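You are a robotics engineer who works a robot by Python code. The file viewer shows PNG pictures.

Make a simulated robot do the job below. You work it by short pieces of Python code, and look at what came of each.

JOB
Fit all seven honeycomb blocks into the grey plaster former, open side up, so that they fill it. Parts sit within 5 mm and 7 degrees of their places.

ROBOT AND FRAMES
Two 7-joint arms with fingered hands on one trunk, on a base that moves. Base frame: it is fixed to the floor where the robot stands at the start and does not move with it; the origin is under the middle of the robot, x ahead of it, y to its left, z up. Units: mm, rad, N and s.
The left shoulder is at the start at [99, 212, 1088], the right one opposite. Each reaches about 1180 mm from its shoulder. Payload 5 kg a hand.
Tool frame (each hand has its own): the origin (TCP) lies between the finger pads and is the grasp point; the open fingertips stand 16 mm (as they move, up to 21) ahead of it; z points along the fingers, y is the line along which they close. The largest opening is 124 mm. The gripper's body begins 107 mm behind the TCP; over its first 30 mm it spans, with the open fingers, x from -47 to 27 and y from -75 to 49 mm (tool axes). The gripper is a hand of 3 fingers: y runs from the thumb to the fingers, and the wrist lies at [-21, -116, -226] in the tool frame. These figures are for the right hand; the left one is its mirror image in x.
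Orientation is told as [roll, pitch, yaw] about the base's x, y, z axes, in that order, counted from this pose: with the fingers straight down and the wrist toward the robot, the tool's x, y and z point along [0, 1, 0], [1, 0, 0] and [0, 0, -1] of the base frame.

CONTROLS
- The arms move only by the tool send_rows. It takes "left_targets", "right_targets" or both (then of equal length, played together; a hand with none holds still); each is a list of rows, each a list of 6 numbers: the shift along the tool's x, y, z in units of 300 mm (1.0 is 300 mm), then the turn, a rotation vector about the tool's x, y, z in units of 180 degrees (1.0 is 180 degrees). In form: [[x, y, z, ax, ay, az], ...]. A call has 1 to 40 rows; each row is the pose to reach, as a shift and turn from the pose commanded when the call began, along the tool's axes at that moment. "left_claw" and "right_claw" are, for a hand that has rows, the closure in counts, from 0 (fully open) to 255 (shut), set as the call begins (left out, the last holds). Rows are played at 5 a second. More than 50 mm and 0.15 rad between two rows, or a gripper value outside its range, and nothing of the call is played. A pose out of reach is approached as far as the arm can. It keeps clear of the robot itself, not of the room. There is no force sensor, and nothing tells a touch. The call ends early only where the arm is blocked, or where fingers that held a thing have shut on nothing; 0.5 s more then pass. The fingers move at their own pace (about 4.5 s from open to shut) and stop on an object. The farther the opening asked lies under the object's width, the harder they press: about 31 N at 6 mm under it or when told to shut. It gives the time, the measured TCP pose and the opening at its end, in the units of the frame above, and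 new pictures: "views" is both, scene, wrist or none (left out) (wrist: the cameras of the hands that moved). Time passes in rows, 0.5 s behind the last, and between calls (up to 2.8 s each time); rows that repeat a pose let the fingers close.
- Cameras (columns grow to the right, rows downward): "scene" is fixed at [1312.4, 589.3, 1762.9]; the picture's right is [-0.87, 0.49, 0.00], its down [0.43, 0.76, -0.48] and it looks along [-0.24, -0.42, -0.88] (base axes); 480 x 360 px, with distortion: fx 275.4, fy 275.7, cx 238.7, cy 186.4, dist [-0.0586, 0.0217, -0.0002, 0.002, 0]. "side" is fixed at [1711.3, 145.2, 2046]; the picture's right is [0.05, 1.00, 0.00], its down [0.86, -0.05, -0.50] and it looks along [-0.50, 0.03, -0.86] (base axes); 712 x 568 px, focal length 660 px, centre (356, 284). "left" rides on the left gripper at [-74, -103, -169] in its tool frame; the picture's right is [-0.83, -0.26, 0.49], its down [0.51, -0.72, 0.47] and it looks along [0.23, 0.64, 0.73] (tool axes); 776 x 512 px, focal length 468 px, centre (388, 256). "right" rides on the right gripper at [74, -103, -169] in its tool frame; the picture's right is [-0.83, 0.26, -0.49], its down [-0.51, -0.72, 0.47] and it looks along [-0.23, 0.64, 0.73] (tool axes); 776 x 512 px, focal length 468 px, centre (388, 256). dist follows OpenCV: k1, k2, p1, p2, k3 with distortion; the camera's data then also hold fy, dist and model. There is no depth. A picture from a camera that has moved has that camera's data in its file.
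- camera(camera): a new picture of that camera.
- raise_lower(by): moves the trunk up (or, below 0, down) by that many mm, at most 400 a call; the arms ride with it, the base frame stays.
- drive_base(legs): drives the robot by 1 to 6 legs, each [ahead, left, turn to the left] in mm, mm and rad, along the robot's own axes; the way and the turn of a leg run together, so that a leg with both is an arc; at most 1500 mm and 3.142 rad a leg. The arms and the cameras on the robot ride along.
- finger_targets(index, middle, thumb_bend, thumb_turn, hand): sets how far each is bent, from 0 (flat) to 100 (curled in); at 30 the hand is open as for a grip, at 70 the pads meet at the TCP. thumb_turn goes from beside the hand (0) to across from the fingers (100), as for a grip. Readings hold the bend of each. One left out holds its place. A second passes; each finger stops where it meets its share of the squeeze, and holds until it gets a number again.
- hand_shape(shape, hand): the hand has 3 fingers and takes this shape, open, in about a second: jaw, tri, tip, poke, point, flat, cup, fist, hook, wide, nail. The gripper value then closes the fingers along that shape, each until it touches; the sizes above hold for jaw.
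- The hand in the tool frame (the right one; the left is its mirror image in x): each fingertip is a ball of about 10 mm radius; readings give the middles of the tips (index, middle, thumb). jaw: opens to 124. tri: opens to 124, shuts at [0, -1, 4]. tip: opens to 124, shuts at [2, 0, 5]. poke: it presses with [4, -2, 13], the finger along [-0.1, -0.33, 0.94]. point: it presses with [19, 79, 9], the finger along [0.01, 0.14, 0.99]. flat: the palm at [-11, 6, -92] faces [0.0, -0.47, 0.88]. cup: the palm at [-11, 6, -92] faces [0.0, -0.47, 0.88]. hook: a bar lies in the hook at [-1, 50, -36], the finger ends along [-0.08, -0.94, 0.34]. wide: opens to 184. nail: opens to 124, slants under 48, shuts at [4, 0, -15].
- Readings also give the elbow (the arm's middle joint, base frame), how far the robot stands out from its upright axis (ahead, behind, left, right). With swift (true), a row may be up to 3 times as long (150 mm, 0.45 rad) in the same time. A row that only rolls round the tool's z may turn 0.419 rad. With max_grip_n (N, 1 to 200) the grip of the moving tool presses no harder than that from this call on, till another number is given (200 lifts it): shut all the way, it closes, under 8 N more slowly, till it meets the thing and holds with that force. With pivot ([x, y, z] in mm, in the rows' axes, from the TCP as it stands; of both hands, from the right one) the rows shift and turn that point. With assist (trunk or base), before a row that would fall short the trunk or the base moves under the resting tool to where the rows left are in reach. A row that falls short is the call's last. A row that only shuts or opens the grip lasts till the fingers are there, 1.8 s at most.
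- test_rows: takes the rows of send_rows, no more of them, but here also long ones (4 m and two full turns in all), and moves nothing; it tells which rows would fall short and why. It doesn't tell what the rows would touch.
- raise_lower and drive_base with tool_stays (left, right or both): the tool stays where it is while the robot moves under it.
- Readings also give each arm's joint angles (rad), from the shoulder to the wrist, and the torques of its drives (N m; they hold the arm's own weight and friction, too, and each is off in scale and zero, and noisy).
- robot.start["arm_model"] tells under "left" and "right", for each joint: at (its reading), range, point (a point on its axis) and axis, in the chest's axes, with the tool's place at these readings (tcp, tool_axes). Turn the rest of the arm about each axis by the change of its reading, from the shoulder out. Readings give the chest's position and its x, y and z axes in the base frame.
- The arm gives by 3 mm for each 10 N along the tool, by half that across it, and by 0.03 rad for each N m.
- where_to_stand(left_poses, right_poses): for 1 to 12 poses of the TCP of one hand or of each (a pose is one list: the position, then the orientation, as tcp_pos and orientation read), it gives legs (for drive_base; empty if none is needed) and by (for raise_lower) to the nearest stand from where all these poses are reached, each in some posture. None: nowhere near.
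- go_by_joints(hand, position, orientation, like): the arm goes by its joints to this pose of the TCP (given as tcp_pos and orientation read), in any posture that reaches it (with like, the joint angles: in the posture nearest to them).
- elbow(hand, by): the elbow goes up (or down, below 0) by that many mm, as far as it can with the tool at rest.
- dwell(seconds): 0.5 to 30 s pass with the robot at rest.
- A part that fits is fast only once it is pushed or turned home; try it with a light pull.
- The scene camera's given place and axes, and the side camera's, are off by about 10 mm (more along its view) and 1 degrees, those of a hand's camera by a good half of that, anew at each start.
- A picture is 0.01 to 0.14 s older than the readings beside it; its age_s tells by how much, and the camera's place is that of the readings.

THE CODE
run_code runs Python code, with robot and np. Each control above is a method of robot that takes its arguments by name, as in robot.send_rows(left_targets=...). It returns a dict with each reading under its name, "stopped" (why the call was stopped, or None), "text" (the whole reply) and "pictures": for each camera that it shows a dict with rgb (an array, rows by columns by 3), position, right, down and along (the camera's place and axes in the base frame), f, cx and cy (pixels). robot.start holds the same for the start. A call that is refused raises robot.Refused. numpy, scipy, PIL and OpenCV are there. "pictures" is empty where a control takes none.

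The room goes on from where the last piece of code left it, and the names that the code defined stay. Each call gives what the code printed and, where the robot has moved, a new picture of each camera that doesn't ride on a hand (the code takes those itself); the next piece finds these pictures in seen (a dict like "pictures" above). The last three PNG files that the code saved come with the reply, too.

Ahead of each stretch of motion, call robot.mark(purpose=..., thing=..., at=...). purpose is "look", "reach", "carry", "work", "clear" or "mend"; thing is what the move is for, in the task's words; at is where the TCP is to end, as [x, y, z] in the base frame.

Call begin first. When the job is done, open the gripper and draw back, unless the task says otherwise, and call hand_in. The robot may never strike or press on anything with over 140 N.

Request:
begin()

```text
The code runs in /workdir/runs/start0.
t: 0.0
left_tcp_pos: [673.6, 278.2, 929.9]
left_orientation: [-0.002, 0.001, 0.001]
left_finger_gap: 123.6
left_shape: jaw
left_bend: [30.0, 30.0, 30.0, 97.0]
left_fingertips: [[-8.0, 71.1, 4.2], [15.6, 71.7, 4.8], [0.4, -71.9, 2.1]]
left_joint angles: [1.299, 0.646, -0.169, 2.225, 0.721, -2.007, 0.55]
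left_joint torques: [29.77, 12.72, 7.73, 2.62, -0.87, 0.68, 0.18]
left_elbow: [365.4, 495.1, 804.6]
right_tcp_pos: [575.6, -329.7, 933.7]
right_orientation: [-0.002, -0.002, -0.001]
right_finger_gap: 123.9
right_shape: jaw
right_bend: [30.0, 30.0, 30.0, 97.0]
right_fingertips: [[9.0, 71.4, 4.7], [-15.8, 72.4, 5.5], [-0.1, -71.1, 1.3]]
right_joint angles: [1.101, 0.819, 0.058, 2.421, 0.93, -2.004, 0.613]
right_joint torques: [22.19, 17.83, 11.0, 2.78, -0.8, 1.21, 0.1]
right_elbow: [281.8, -561.3, 816.7]
trunk travel left (down, up): [-277.0, 287.0]
robot x, y, heading: [0.7, 1.3, 0.006]
stands out: [769.0, 297.0, 587.0, 659.0]
chest position: [82.3, 0.3, 1099.4]
chest axes: [[0.8083, 0.0, -0.5888], [0.0, 1.0, 0.0], [0.5888, 0.0, 0.8083]]
at 0 s; pictures: scene, side
```

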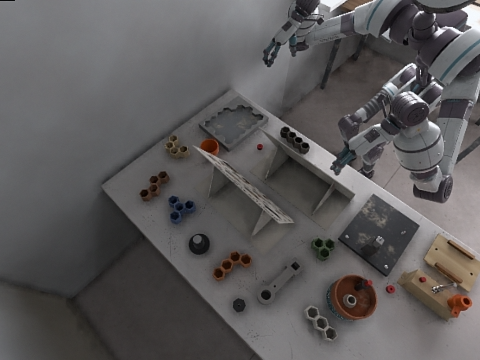

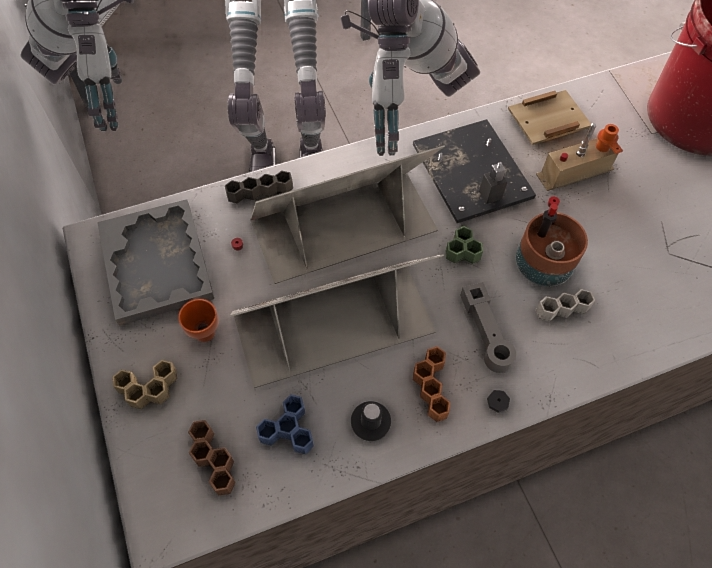

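```python
from PIL import Image
import cv2, json
print(robot.start.keys())
print(robot.start['arm_model'])
P={}
for c in ['scene','side','left','right']:
    r=robot.camera(camera=c)
    p=r['pictures'][c]; P[c]=p
    print(c,{k:v for k,v in p.items() if k!='rgb'}, p['rgb'].shape)
Image.fromarray(P['side']['rgb']).resize((1424,1136),Image.LANCZOS).save('side.png')
Image.fromarray(P['left']['rgb']).save('left.png')
Image.fromarray(P['right']['rgb']).save('right.png')
```

```text
dict_keys(['stopped', 'text', 't', 'left_tcp_pos', 'left_orientation', 'left_finger_gap', 'left_shape', 'left_bend', 'left_fingertips', 'left_joint angles', 'left_joint torques', 'left_elbow', 'right_tcp_pos', 'right_orientation', 'right_finger_gap', 'right_shape', 'right_bend', 'right_fingertips', 'right_joint angles', 'right_joint torques', 'right_elbow', 'trunk travel left (down, up)', 'robot x, y, heading', 'stands out', 'chest position', 'chest axes', 'pictures', 'arm_model'])
{'left': {'at': [1.29835, 0.64664, -0.16965, 2.22547, 0.7203, -2.008, 0.5503], 'range': [[-1.15192, 2.96706], [-0.40143, 2.56563], [-2.56563, 2.56563], [0.03491, 2.51327], [-2.86234, 2.86234], [-2.00713, 2.00713], [-3.00197, 3.00197]], 'point': [[20.0, 127.9, 0.0], [20.0, 211.7, 0.0], [130.3, 298.2, -30.8], [400.8, 495.1, -69.7], [405.2, 442.4, 66.2], [351.2, 300.1, 325.1], [403.8, 300.1, 309.0]], 'axis': [[0.0, -1.0, 0.0], [0.2692, 0.0, 0.9631], [-0.7687, -0.6025, 0.2148], [0.5265, -0.7867, -0.3224], [0.1798, 0.4737, -0.8621], [-0.1524, -0.8524, -0.5002], [-0.9566, 0.0, 0.2915]], 'slides': [False, False, False, False, False, False, False], 'tcp': [577.5, 278.8, 210.9], 'tool_axes': [[0.0, 1.0, -0.0001], [0.8085, 0.0001, 0.5885], [0.5885, 0.0, -0.8085]]}, 'right': {'at': [1.10218, 0.81856, 0.05847, 2.42042, 0.93113, -2.00399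, 0.61296], 'range': [[-1.15192, 2.96706], [-0.40143, 2.56563], [-2.56563, 2.56563], [0.03491, 2.51327], [-2.86234, 2.86234], [-2.00713, 2.00713], [-3.00197, 3.00197]], 'point': [[20.0, -128.0, 0.0], [20.0, -211.7, 0.0], [107.5, -316.5, -44.3], [326.5, -562.5, -115.0], [325.9, -507.1, 19.9], [270.3, -350.4, 269.9], [322.9, -350.3, 253.9]], 'axis': [[0.0, -1.0, 0.0], [-0.4517, 0.0, -0.8922], [0.6097, -0.7301, -0.3086], [-0.6767, -0.6822, 0.2771], [-0.1852, 0.522, 0.8326], [0.1677, -0.8181, 0.5501], [0.9566, 0.0002, -0.2914]], 'slides': [False, False, False, False, False, False, False], 'tcp': [496.6, -329.0, 155.8], 'tool_axes': [[-0.0001, 1.0, 0.0002], [0.8084, 0.0, 0.5886], [0.5886, 0.0002, -0.8084]]}}
scene {'position': array([1312.4,  589.3, 1762.9]), 'right': array([-0.873 ,  0.4878,  0.    ]), 'down': array([ 0.427 ,  0.7643, -0.4832]), 'along': array([-0.2357, -0.4218, -0.8755]), 'f': 275.4, 'cx': 238.7, 'cy': 186.4, 'fy': 275.7, 'dist': array([-0.0586,  0.0217, -0.0002,  0.002 ,  0.    ]), 'model': 'radial', 'age_s': 0.081} (360, 480, 3)
side {'position': array([1711.3,  145.2, 2046. ]), 'right': array([0.0534, 0.9986, 0.    ]), 'down': array([ 0.8621, -0.0461, -0.5046]), 'along': array([-0.5038,  0.027 , -0.8634]), 'f': 659.6, 'cx': 356.0, 'cy': 284.0, 'age_s': 0.074} (568, 712, 3)
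left {'position': array([ 571.6,  205. , 1098.4]), 'right': array([-0.2623, -0.8303, -0.4918]), 'down': array([-0.7212,  0.5072, -0.4718]), 'along': array([ 0.6411,  0.2309, -0.7318]), 'f': 468.3, 'cx': 388.0, 'cy': 256.0, 'age_s': 0.089} (512, 776, 3)
right {'position': array([ 472.4, -255.4, 1103.1]), 'right': array([ 0.2614, -0.8306,  0.4918]), 'down': array([-0.7223, -0.5063, -0.4712]), 'along': array([ 0.6403, -0.232 , -0.7322]), 'f': 468.3, 'cx': 388.0, 'cy': 256.0, 'age_s': 0.099} (512, 776, 3)
at 0 s; pictures: side.png, left.png, right.png
```

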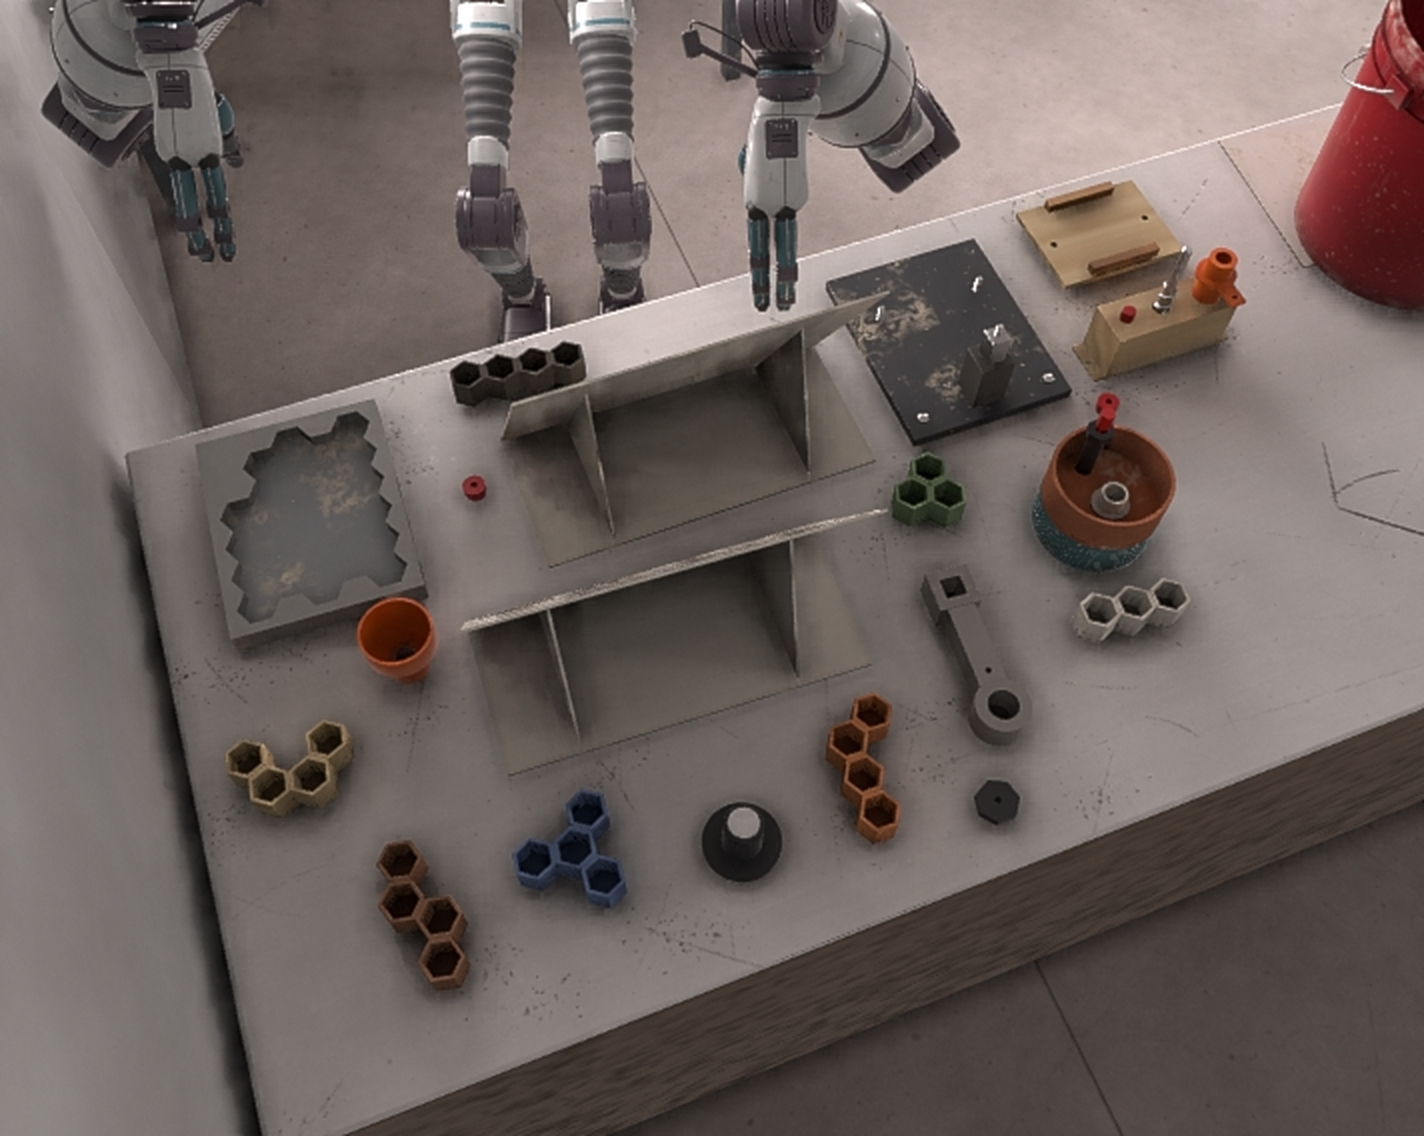

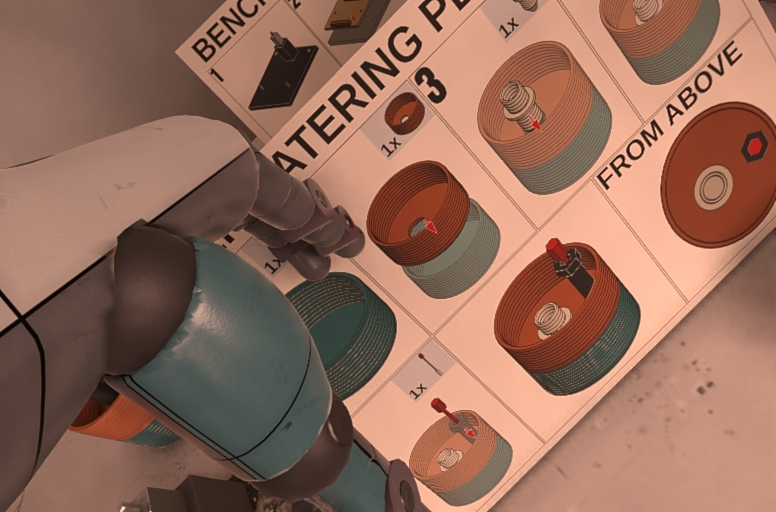

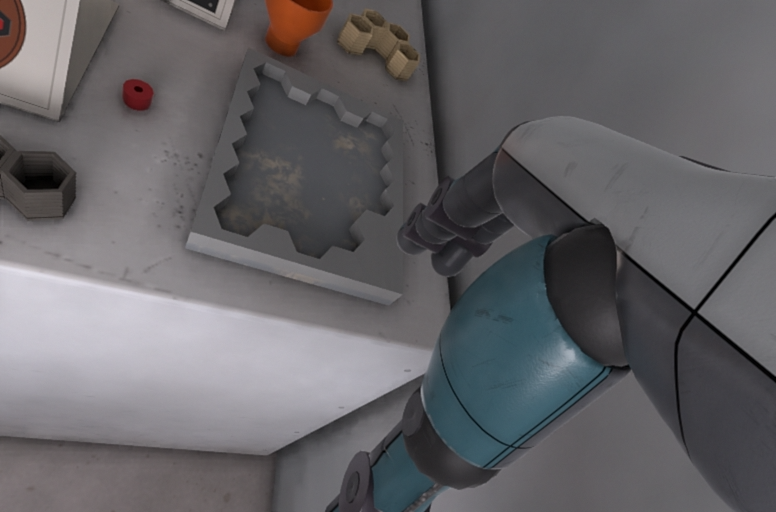

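```python
def crop(p,box,s,name,grid=10):
    from PIL import ImageDraw
    im=Image.fromarray(p['rgb'] if isinstance(p,dict) else p).crop(box)
    im=im.resize((im.width*s,im.height*s),Image.BICUBIC)
    d=ImageDraw.Draw(im)
    if grid:
        for x in range((box[0]//grid+1)*grid,box[2],grid):
            X=(x-box[0]+0.5)*s; d.line([X,0,X,8],fill=(255,255,0)); 
            if x%(2*grid)==0: d.text((X-8,10),str(x),fill=(255,255,0))
        for y in range((box[1]//grid+1)*grid,box[3],grid):
            Y=(y-box[1]+0.5)*s; d.line([0,Y,8,Y],fill=(255,255,0)); 
            if y%(2*grid)==0: d.text((10,Y-5),str(y),fill=(255,255,0))
    if name: im.save(name)
    return im
def avgcam(c,n=6):
    ims=[]
    for i in range(n):
        p=robot.camera(camera=c)['pictures'][c]; ims.append(p['rgb'].astype(float))
    q=dict(p); q['rgb']=np.clip(np.mean(ims,0)+0.5,0,255).astype(np.uint8); 
    print('noise',np.std(ims,0).mean())
    return q
for c in P: P[c]=avgcam(c,4)
P0=dict(P)
crop(P['side'],(50,170,260,350),6,'a.png')
crop(P['right'],(160,0,460,330),4,'b.png')
crop(P['scene'],(90,70,330,250),6,'c.png')
```

```text
noise 0.6042416424589266
noise 0.6219113445337558
noise 2.509545713816665
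noise 7.012330266843608
at 0 s; pictures: a.png, b.png, c.png
```

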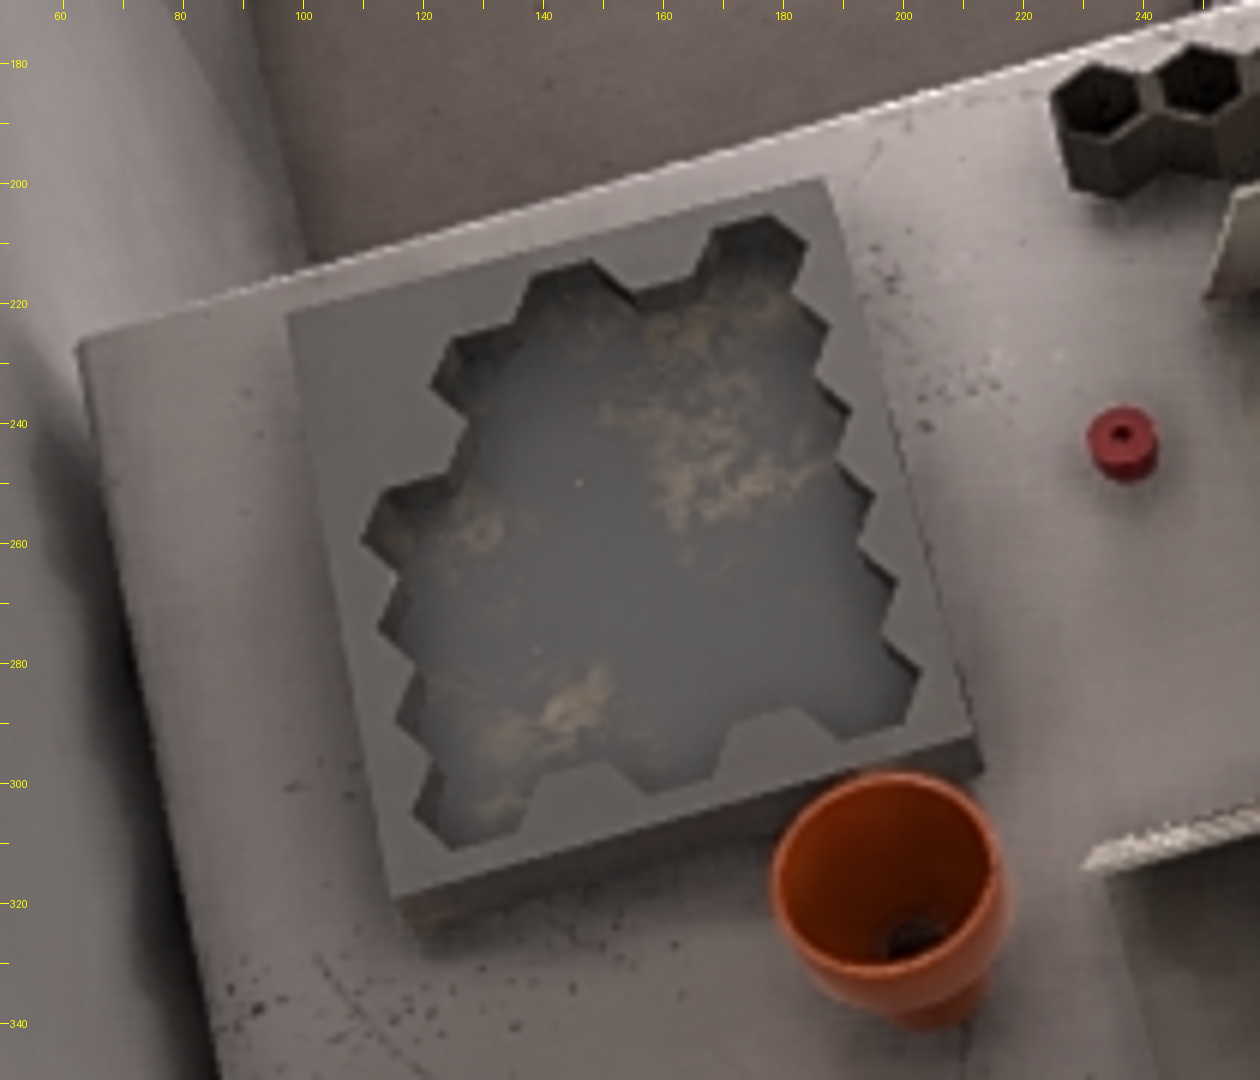

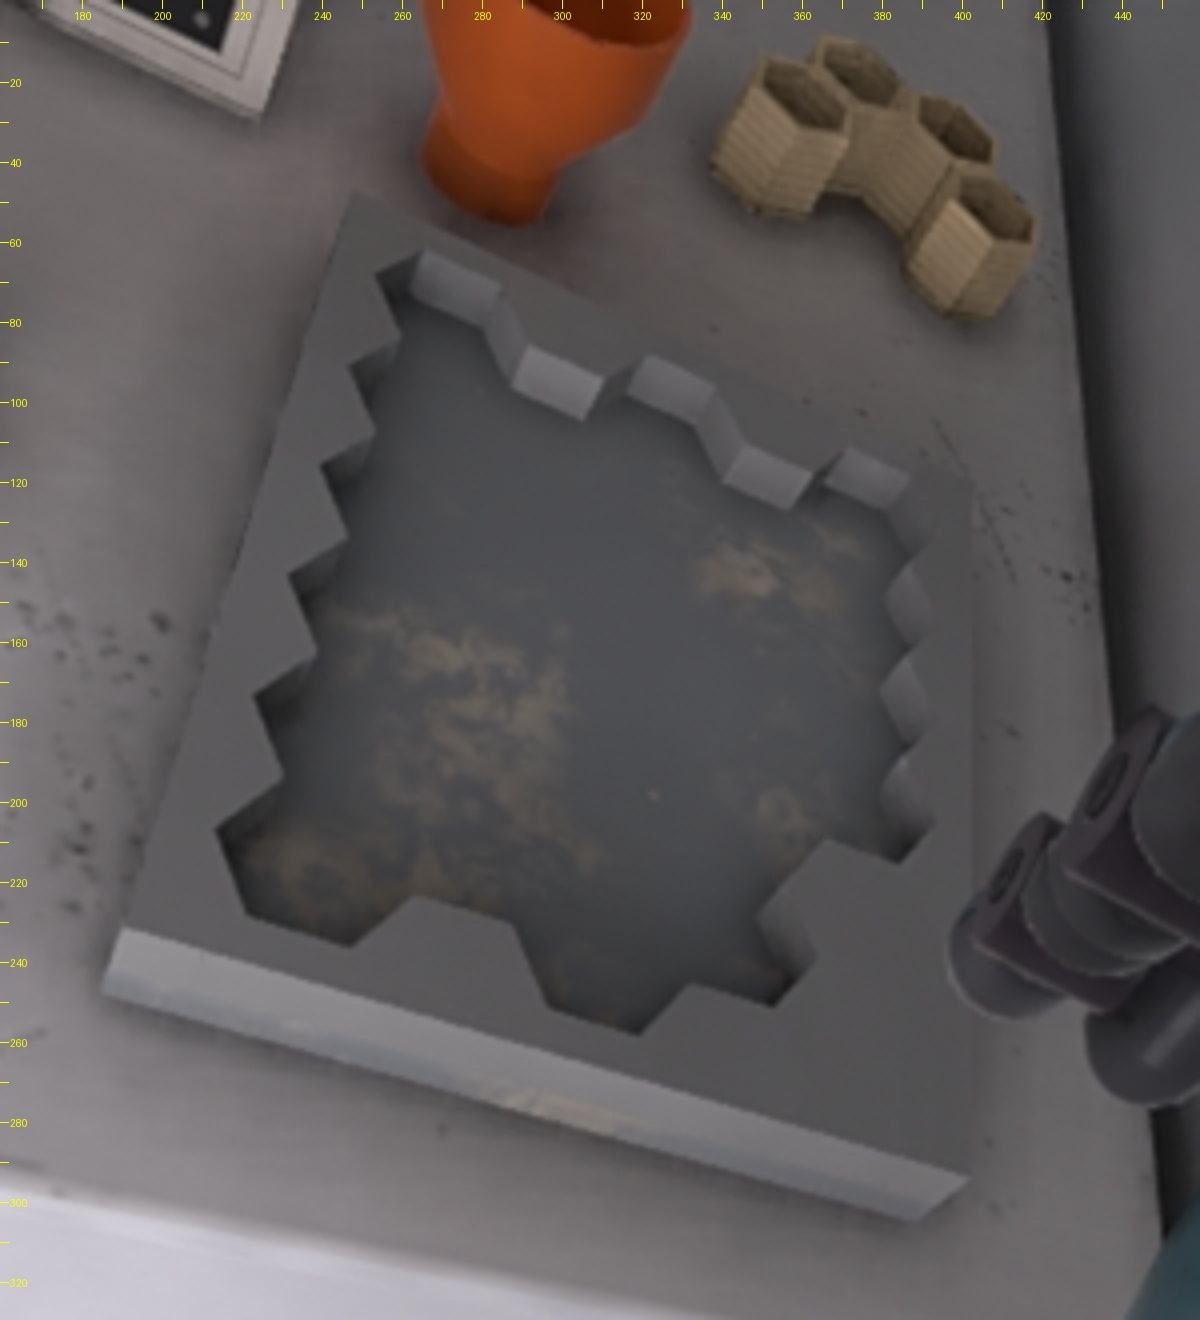

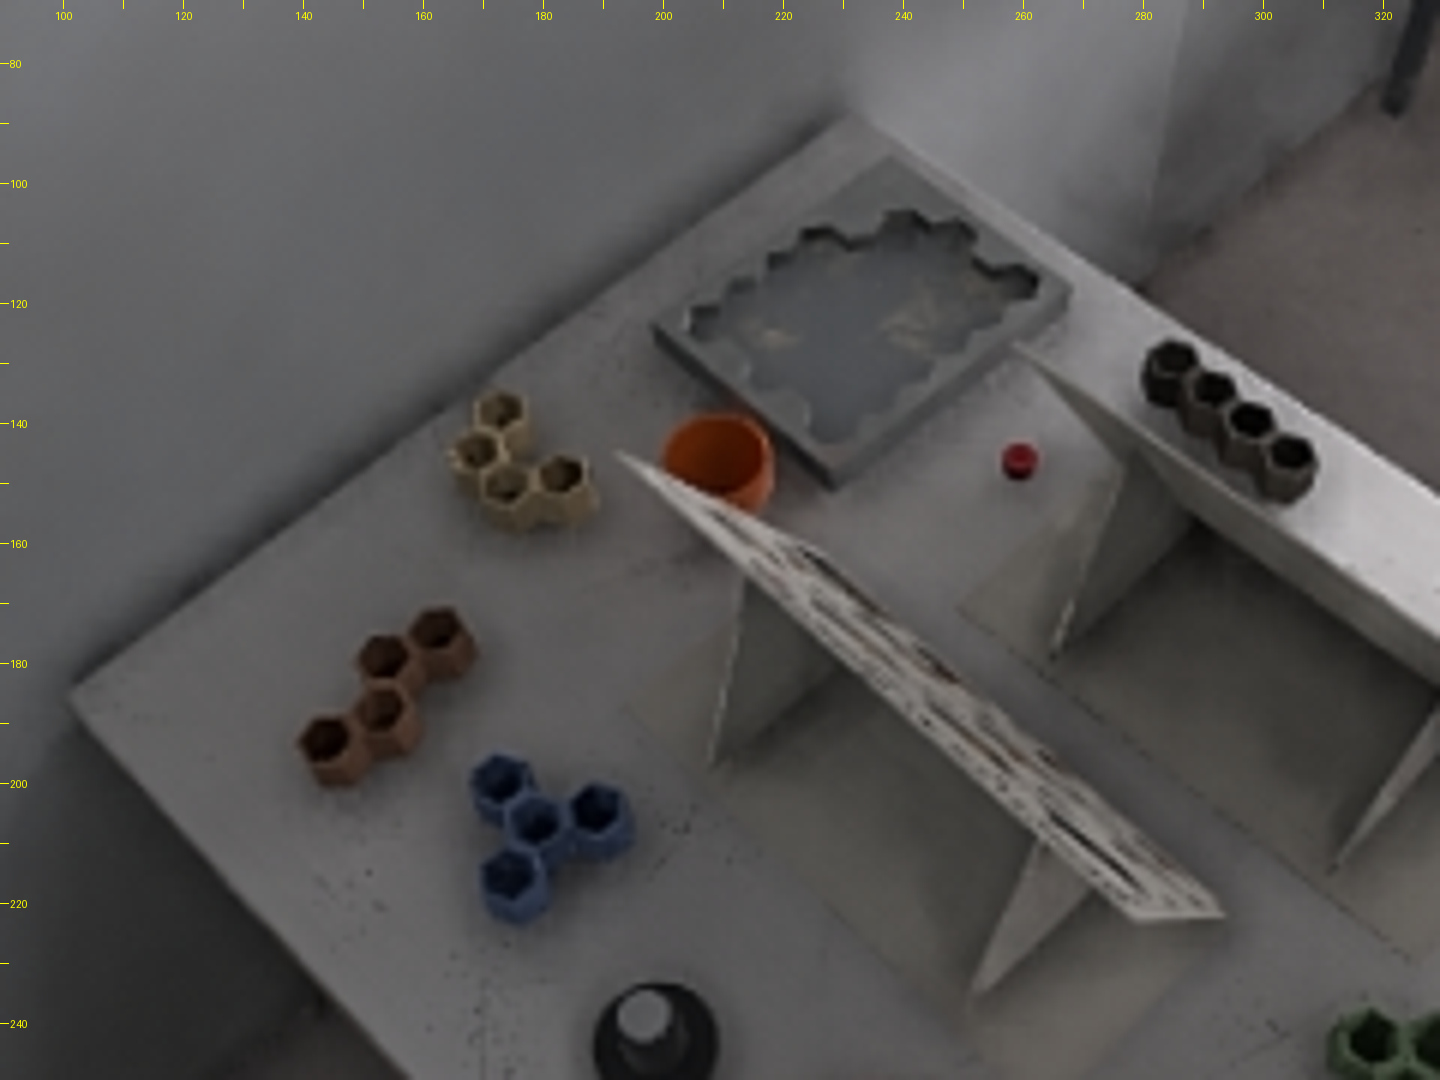

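```python
from scipy.optimize import least_squares
from scipy.spatial.transform import Rotation as Rot
def camR(p): 
    M=np.array([p['right'],p['down'],p['along']],float).T
    U,_,Vt=np.linalg.svd(M); return U@Vt
def proj(p,X):
    X=np.atleast_2d(X); c=(X-p['position'])@camR(p)
    x=c[:,0]/c[:,2]; y=c[:,1]/c[:,2]
    if 'dist' in p:
        k1,k2,p1,p2,k3=p['dist']; r2=x*x+y*y; g=1+k1*r2+k2*r2*r2+k3*r2**3
        x,y=x*g+2*p1*x*y+p2*(r2+2*x*x), y*g+p1*(r2+2*y*y)+2*p2*x*y
    return np.stack([p['f']*x+p['cx']-0.5,p.get('fy',p['f'])*y+p['cy']-0.5],1)
def ray(p,uv):
    uv=np.atleast_2d(uv).astype(float)+0.5
    K=np.array([[p['f'],0,p['cx']],[0,p.get('fy',p['f']),p['cy']],[0,0,1]])
    n=cv2.undistortPoints(uv[:,None,:],K,np.array(p.get('dist',np.zeros(5))))[:,0]
    d=np.c_[n,np.ones(len(n))]@camR(p).T
    return d/np.linalg.norm(d,axis=1)[:,None]
def onz(p,uv,z):
    d=ray(p,uv); t=(z-p['position'][2])/d[:,2]
    return p['position']+d*t[:,None]
def tri(obs):
    A=np.zeros((3,3));b=np.zeros(3)
    for p,uv in obs:
        d=ray(p,uv)[0]; M=np.eye(3)-np.outer(d,d); A+=M;b+=M@p['position']
    X=np.linalg.solve(A,b)
    return X,[np.linalg.norm(np.cross(X-p['position'],ray(p,uv)[0])) for p,uv in obs]
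def un(pts,o,s): return np.array(pts,float)/s-0.5+np.array(o)
fs=un([(770,213),(806,243),(793,292),(830,324),(816,374),(852,408),(838,460),(875,493),(861,545),(898,580),(883,634),(921,671),(905,724),(840,741),(797,705),(732,722),(715,777),(650,795),(608,759),(541,776),(521,832),(453,851),(413,813),(432,758),(396,721),(414,667),(379,628),(398,577),(361,540),(383,488),(447,471),(467,420),(431,385),(451,338),(513,322),(530,273),(594,258),(631,289),(694,274),(709,228),(824,178),(971,733),(393,901),(287,314)],(50,170),6)
frd={1:(246,914),2:(215,829),3:(284,777),4:(253,696),5:(317,650),6:(287,575),7:(348,535),8:(320,466),9:(376,431),10:(348,366),11:(401,335),12:(375,273),13:(425,249),14:(501,287),15:(528,344),16:(604,378),17:(647,353),18:(716,386),19:(744,445),20:(812,476),21:(847,447),22:(910,477),29:(936,823),30:(900,864),31:(826,838),32:(785,882),33:(818,957),34:(776,1008),35:(692,982),36:(641,1036),37:(549,1007),38:(513,924),39:(417,895),40:(351,947),41:(121,926),42:(353,190),43:(973,483),44:(970,1178)}
fr={k-1:un(v,(160,0),4) for k,v in frd.items()}
np.set_printoptions(precision=2,suppress=True,linewidth=160)
for k in fr:
    print(k+1,*tri([(P['side'],fs[k]),(P['right'],fr[k])]))
fsc=un([(1072,286),(833,473),(653,326),(890,156)],(90,70),6)
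for i in range(4): print(*tri([(P['side'],fs[40+i]),(P['scene'],fsc[i])]))
crop(P['side'],(100,340,340,510),6,'a.png')
crop(P['side'],(400,210,620,440),6,'b.png')
crop(P['scene'],(190,170,420,360),6,'c.png')
```

```text
1 [ 710.11 -226.8   752.88] [np.float64(8.85987427760238), np.float64(8.859874277602394)]
2 [ 725.51 -211.25  752.46] [np.float64(8.811566517625511), np.float64(8.811566517625543)]
3 [ 748.69 -215.52  750.54] [np.float64(8.32468365418227), np.float64(8.324683654182204)]
4 [ 764.72 -199.55  750.09] [np.float64(8.44997164201577), np.float64(8.449971642015827)]
5 [ 788.13 -203.87  748.67] [np.float64(8.188266966052781), np.float64(8.188266966052817)]
6 [ 804.5  -188.16  748.  ] [np.float64(8.68389901323719), np.float64(8.683899013237232)]
7 [ 828.36 -192.55  746.62] [np.float64(8.310150025269913), np.float64(8.310150025269992)]
8 [ 844.25 -176.89  746.35] [np.float64(8.508403526815698), np.float64(8.508403526815743)]
9 [ 867.77 -181.15  745.38] [np.float64(8.208644896376098), np.float64(8.208644896376216)]
10 [ 884.   -165.43  744.9 ] [np.float64(8.701920968857328), np.float64(8.701920968857317)]
11 [ 907.86 -169.83  744.06] [np.float64(8.587202688317209), np.float64(8.587202688317113)]
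12 [ 924.67 -154.02  743.64] [np.float64(8.968726121464844), np.float64(8.968726121464778)]
13 [ 947.5  -158.91  742.82] [np.float64(8.793582098033996), np.float64(8.79358209803384)]
14 [ 953.67 -182.14  742.52] [np.float64(9.605277464675089), np.float64(9.60527746467525)]
15 [ 937.65 -198.71  743.43] [np.float64(10.206967907626952), np.float64(10.20696790762701)]
16 [ 944.38 -221.9   743.76] [np.float64(10.799713220509473), np.float64(10.799713220509396)]
17 [ 967.62 -227.04  742.7 ] [np.float64(10.236685716587727), np.float64(10.23668571658781)]
18 [ 974.34 -249.99  742.51] [np.float64(10.887741129506232), np.float64(10.887741129506214)]
19 [ 958.09 -266.87  742.34] [np.float64(11.301768421865106), np.float64(11.301768421865015)]
20 [ 964.73 -290.21  742.61] [np.float64(12.140993547085284), np.float64(12.140993547085309)]
21 [ 988.3  -295.3   742.23] [np.float64(11.950495312666181), np.float64(11.95049531266627)]
22 [ 995.39 -318.68  742.  ] [np.float64(12.85271104648174), np.float64(12.852711046481753)]
29 [ 859.38 -368.81  746.08] [np.float64(13.410392922424906), np.float64(13.410392922424778)]
30 [ 836.25 -363.03  747.35] [np.float64(13.359756026335871), np.float64(13.359756026335887)]
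31 [ 828.94 -340.09  747.45] [np.float64(12.423228154140137), np.float64(12.423228154140258)]
32 [ 805.88 -334.62  748.83] [np.float64(12.483315520949803), np.float64(12.483315520949729)]
33 [ 789.09 -350.52  749.39] [np.float64(12.565639937722741), np.float64(12.5656399377227)]
34 [ 766.79 -345.38  749.94] [np.float64(12.410337945110845), np.float64(12.410337945110822)]
35 [ 759.67 -322.59  750.16] [np.float64(11.464620473971737), np.float64(11.464620473971914)]
36 [ 736.73 -317.43  751.83] [np.float64(11.964494978621714), np.float64(11.964494978621694)]
37 [ 730.04 -294.05  752.02] [np.float64(10.513270272994578), np.float64(10.513270272994587)]
38 [ 745.68 -277.78  751.64] [np.float64(10.531710380405388), np.float64(10.53171038040529)]
39 [ 738.75 -254.79  751.22] [np.float64(9.213783872254698), np.float64(9.213783872254647)]
40 [ 716.65 -249.67  752.68] [np.float64(9.974468037358582), np.float64(9.974468037358669)]
41 [ 692.56 -207.36  752.29] [np.float64(8.0205388592631), np.float64(8.020538859263294)]
42 [ 952.06 -133.77  742.3 ] [np.float64(8.967647746291322), np.float64(8.967647746291405)]
43 [1014.98 -338.74  740.75] [np.float64(12.767688070337304), np.float64(12.767688070337217)]
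44 [ 753.01 -410.79  748.99] [np.float64(14.068633744954022), np.float64(14.068633744953976)]
[ 668.02 -223.33  688.31] [np.float64(19.543923343385497), np.float64(19.543923343385437)]
[ 948.55 -141.91  696.6 ] [np.float64(19.73406816585487), np.float64(19.73406816585476)]
[1007.92 -359.08  691.27] [np.float64(19.85876471151757), np.float64(19.85876471151744)]
[ 729.05 -440.47  689.49] [np.float64(20.202794929739778), np.float64(20.202794929739774)]
at 0 s; pictures: a.png, b.png, c.png
```

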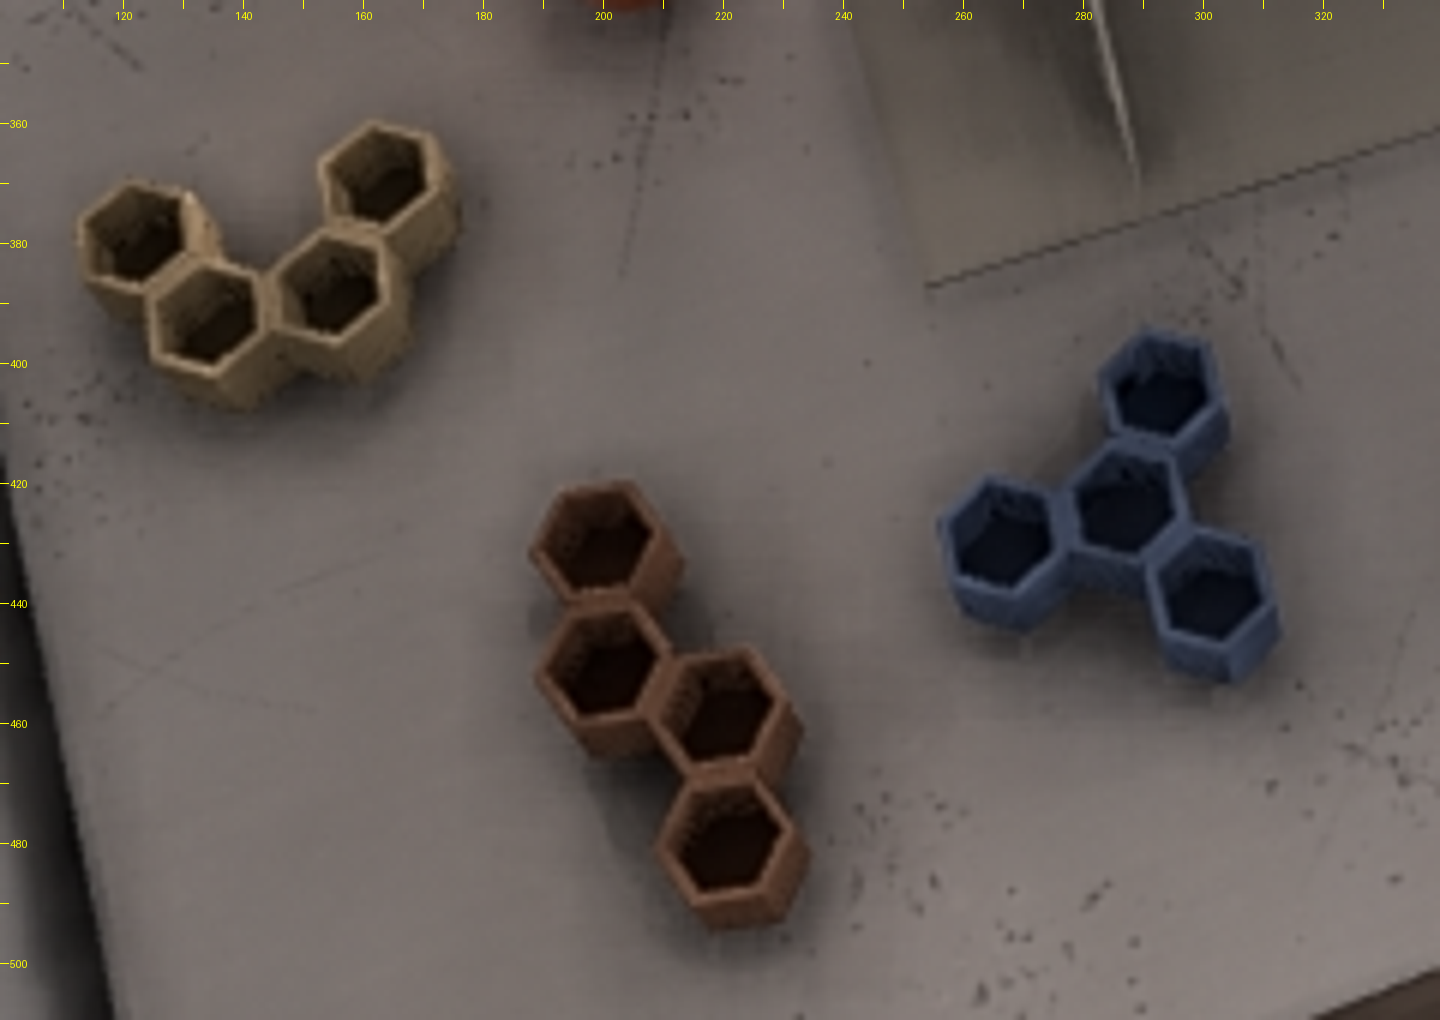

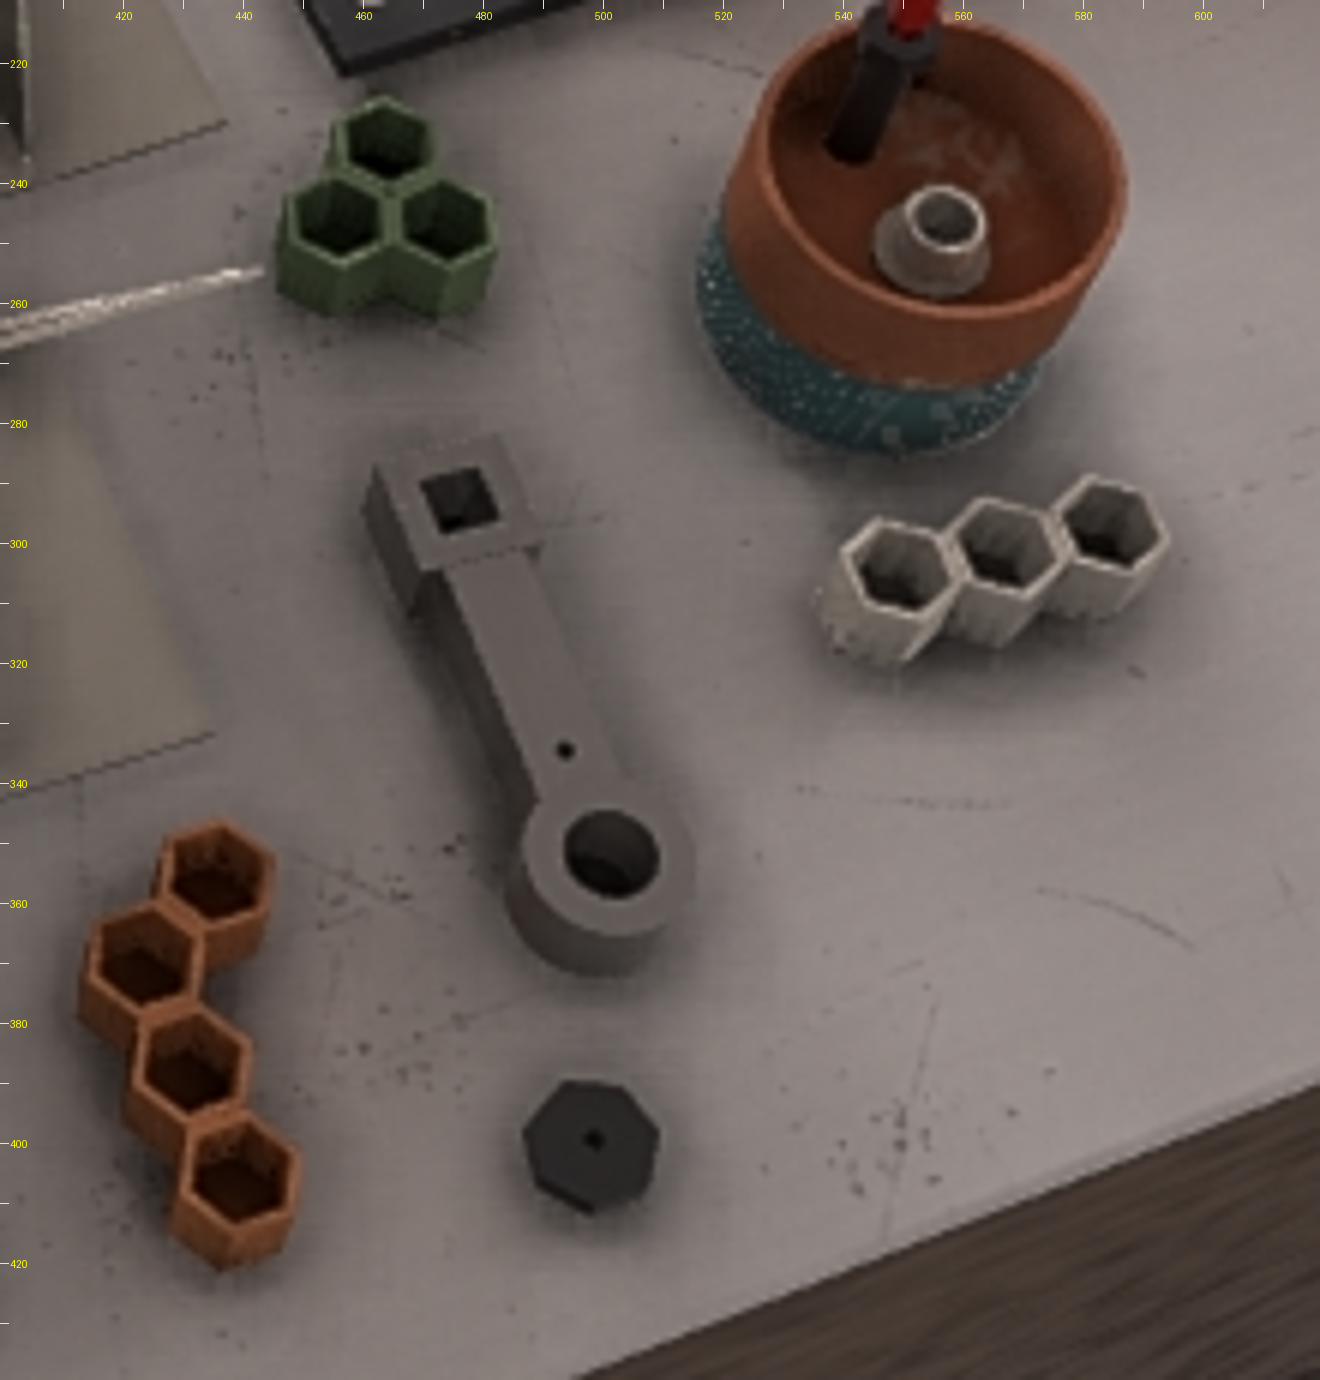

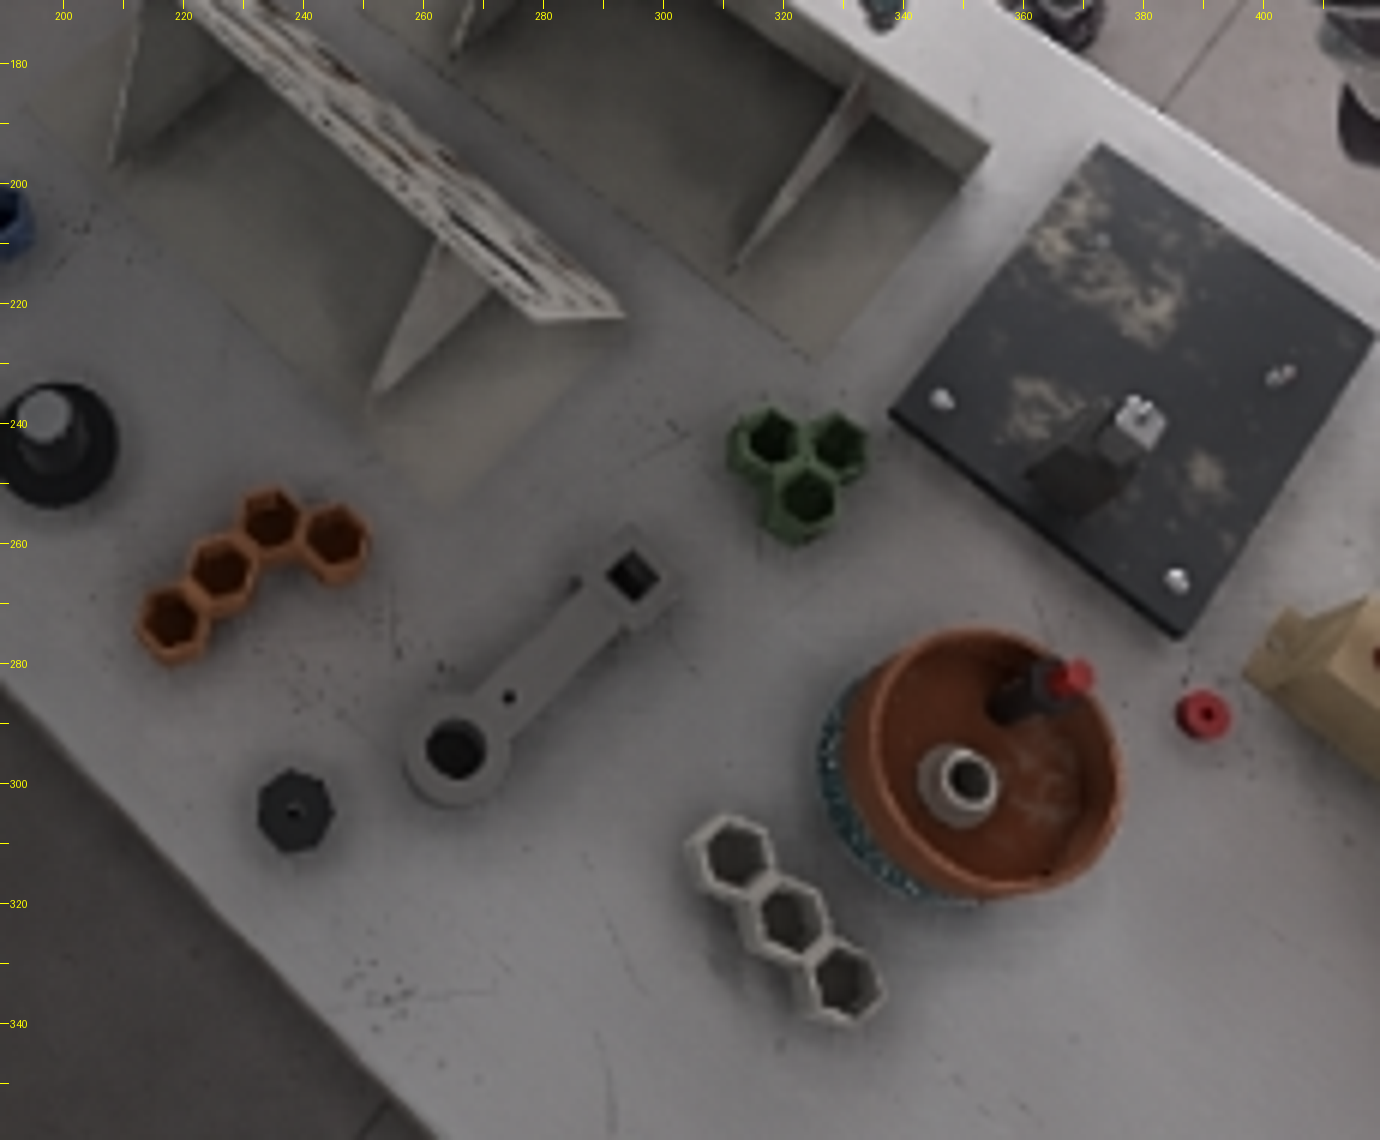

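```python
R0=np.array([[0,1,0],[1,0,0],[0,0,-1]],float).T
def toolR(o): return Rot.from_euler('xyz',o).as_matrix()@R0
def toO(R): return Rot.from_matrix(R@R0.T).as_euler('xyz')
S=robot.start
def tips(S,h): return np.array(S[h+'_tcp_pos'])+np.array(S[h+'_fingertips'])@toolR(S[h+'_orientation']).T
from PIL import ImageDraw
def mark(im,uv,box,s,col=(255,0,0),r=3):
    d=ImageDraw.Draw(im)
    for u,v in uv:
        X=(u-box[0]+0.5)*s;Y=(v-box[1]+0.5)*s
        d.ellipse([X-r,Y-r,X+r,Y+r],outline=col)
def hcat(ims,name):
    W=sum(i.width for i in ims);H=max(i.height for i in ims); o=Image.new('RGB',(W,H));x=0
    for i in ims:o.paste(i,(x,0));x+=i.width
    o.save(name)
ims=[]
for h,box in [('right',(70,50,140,145)),('left',(350,60,420,170))]:
    im=crop(P['side'],box,10,None); mark(im,proj(P['side'],tips(S,h)),box,10); ims.append(im)
hcat(ims,'a.png')
ims=[]
for h,box in [('right',(245,15,315,85)),('left',(315,120,385,190))]:
    im=crop(P['scene'],box,10,None); mark(im,proj(P['scene'],tips(S,h)),box,10); ims.append(im)
hcat(ims,'b.png')
for c in ['left','right']:
    for i in range(3):
        r=robot.camera(camera=c); p=r['pictures'][c]; print(p['position'],p['along'],p['rgb'].mean())
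    P[c]=p
print(r.keys())
ims=[]
for h,box in [('right',(380,160,500,300)),('left',(270,160,390,300))]:
    im=crop(P[h],box,6,None); mark(im,proj(P[h],tips(S,h)),box,6); ims.append(im)
hcat(ims,'c.png')
```

```text
[ 571.6  205.  1098.4] [ 0.64  0.23 -0.73] 112.21945054096864
[ 571.6  205.  1098.4] [ 0.64  0.23 -0.73] 112.1772502886061
[ 571.6  205.  1098.4] [ 0.64  0.23 -0.73] 113.50420911861039
[ 472.4 -255.4 1103.1] [ 0.64 -0.23 -0.73] 100.59960601911511
[ 472.4 -255.4 1103.1] [ 0.64 -0.23 -0.73] 107.04898669056057
[ 472.4 -255.4 1103.1] [ 0.64 -0.23 -0.73] 107.00344565480026
dict_keys(['stopped', 'text', 'taken', 'pictures'])
at 0 s; pictures: a.png, b.png, c.png
```

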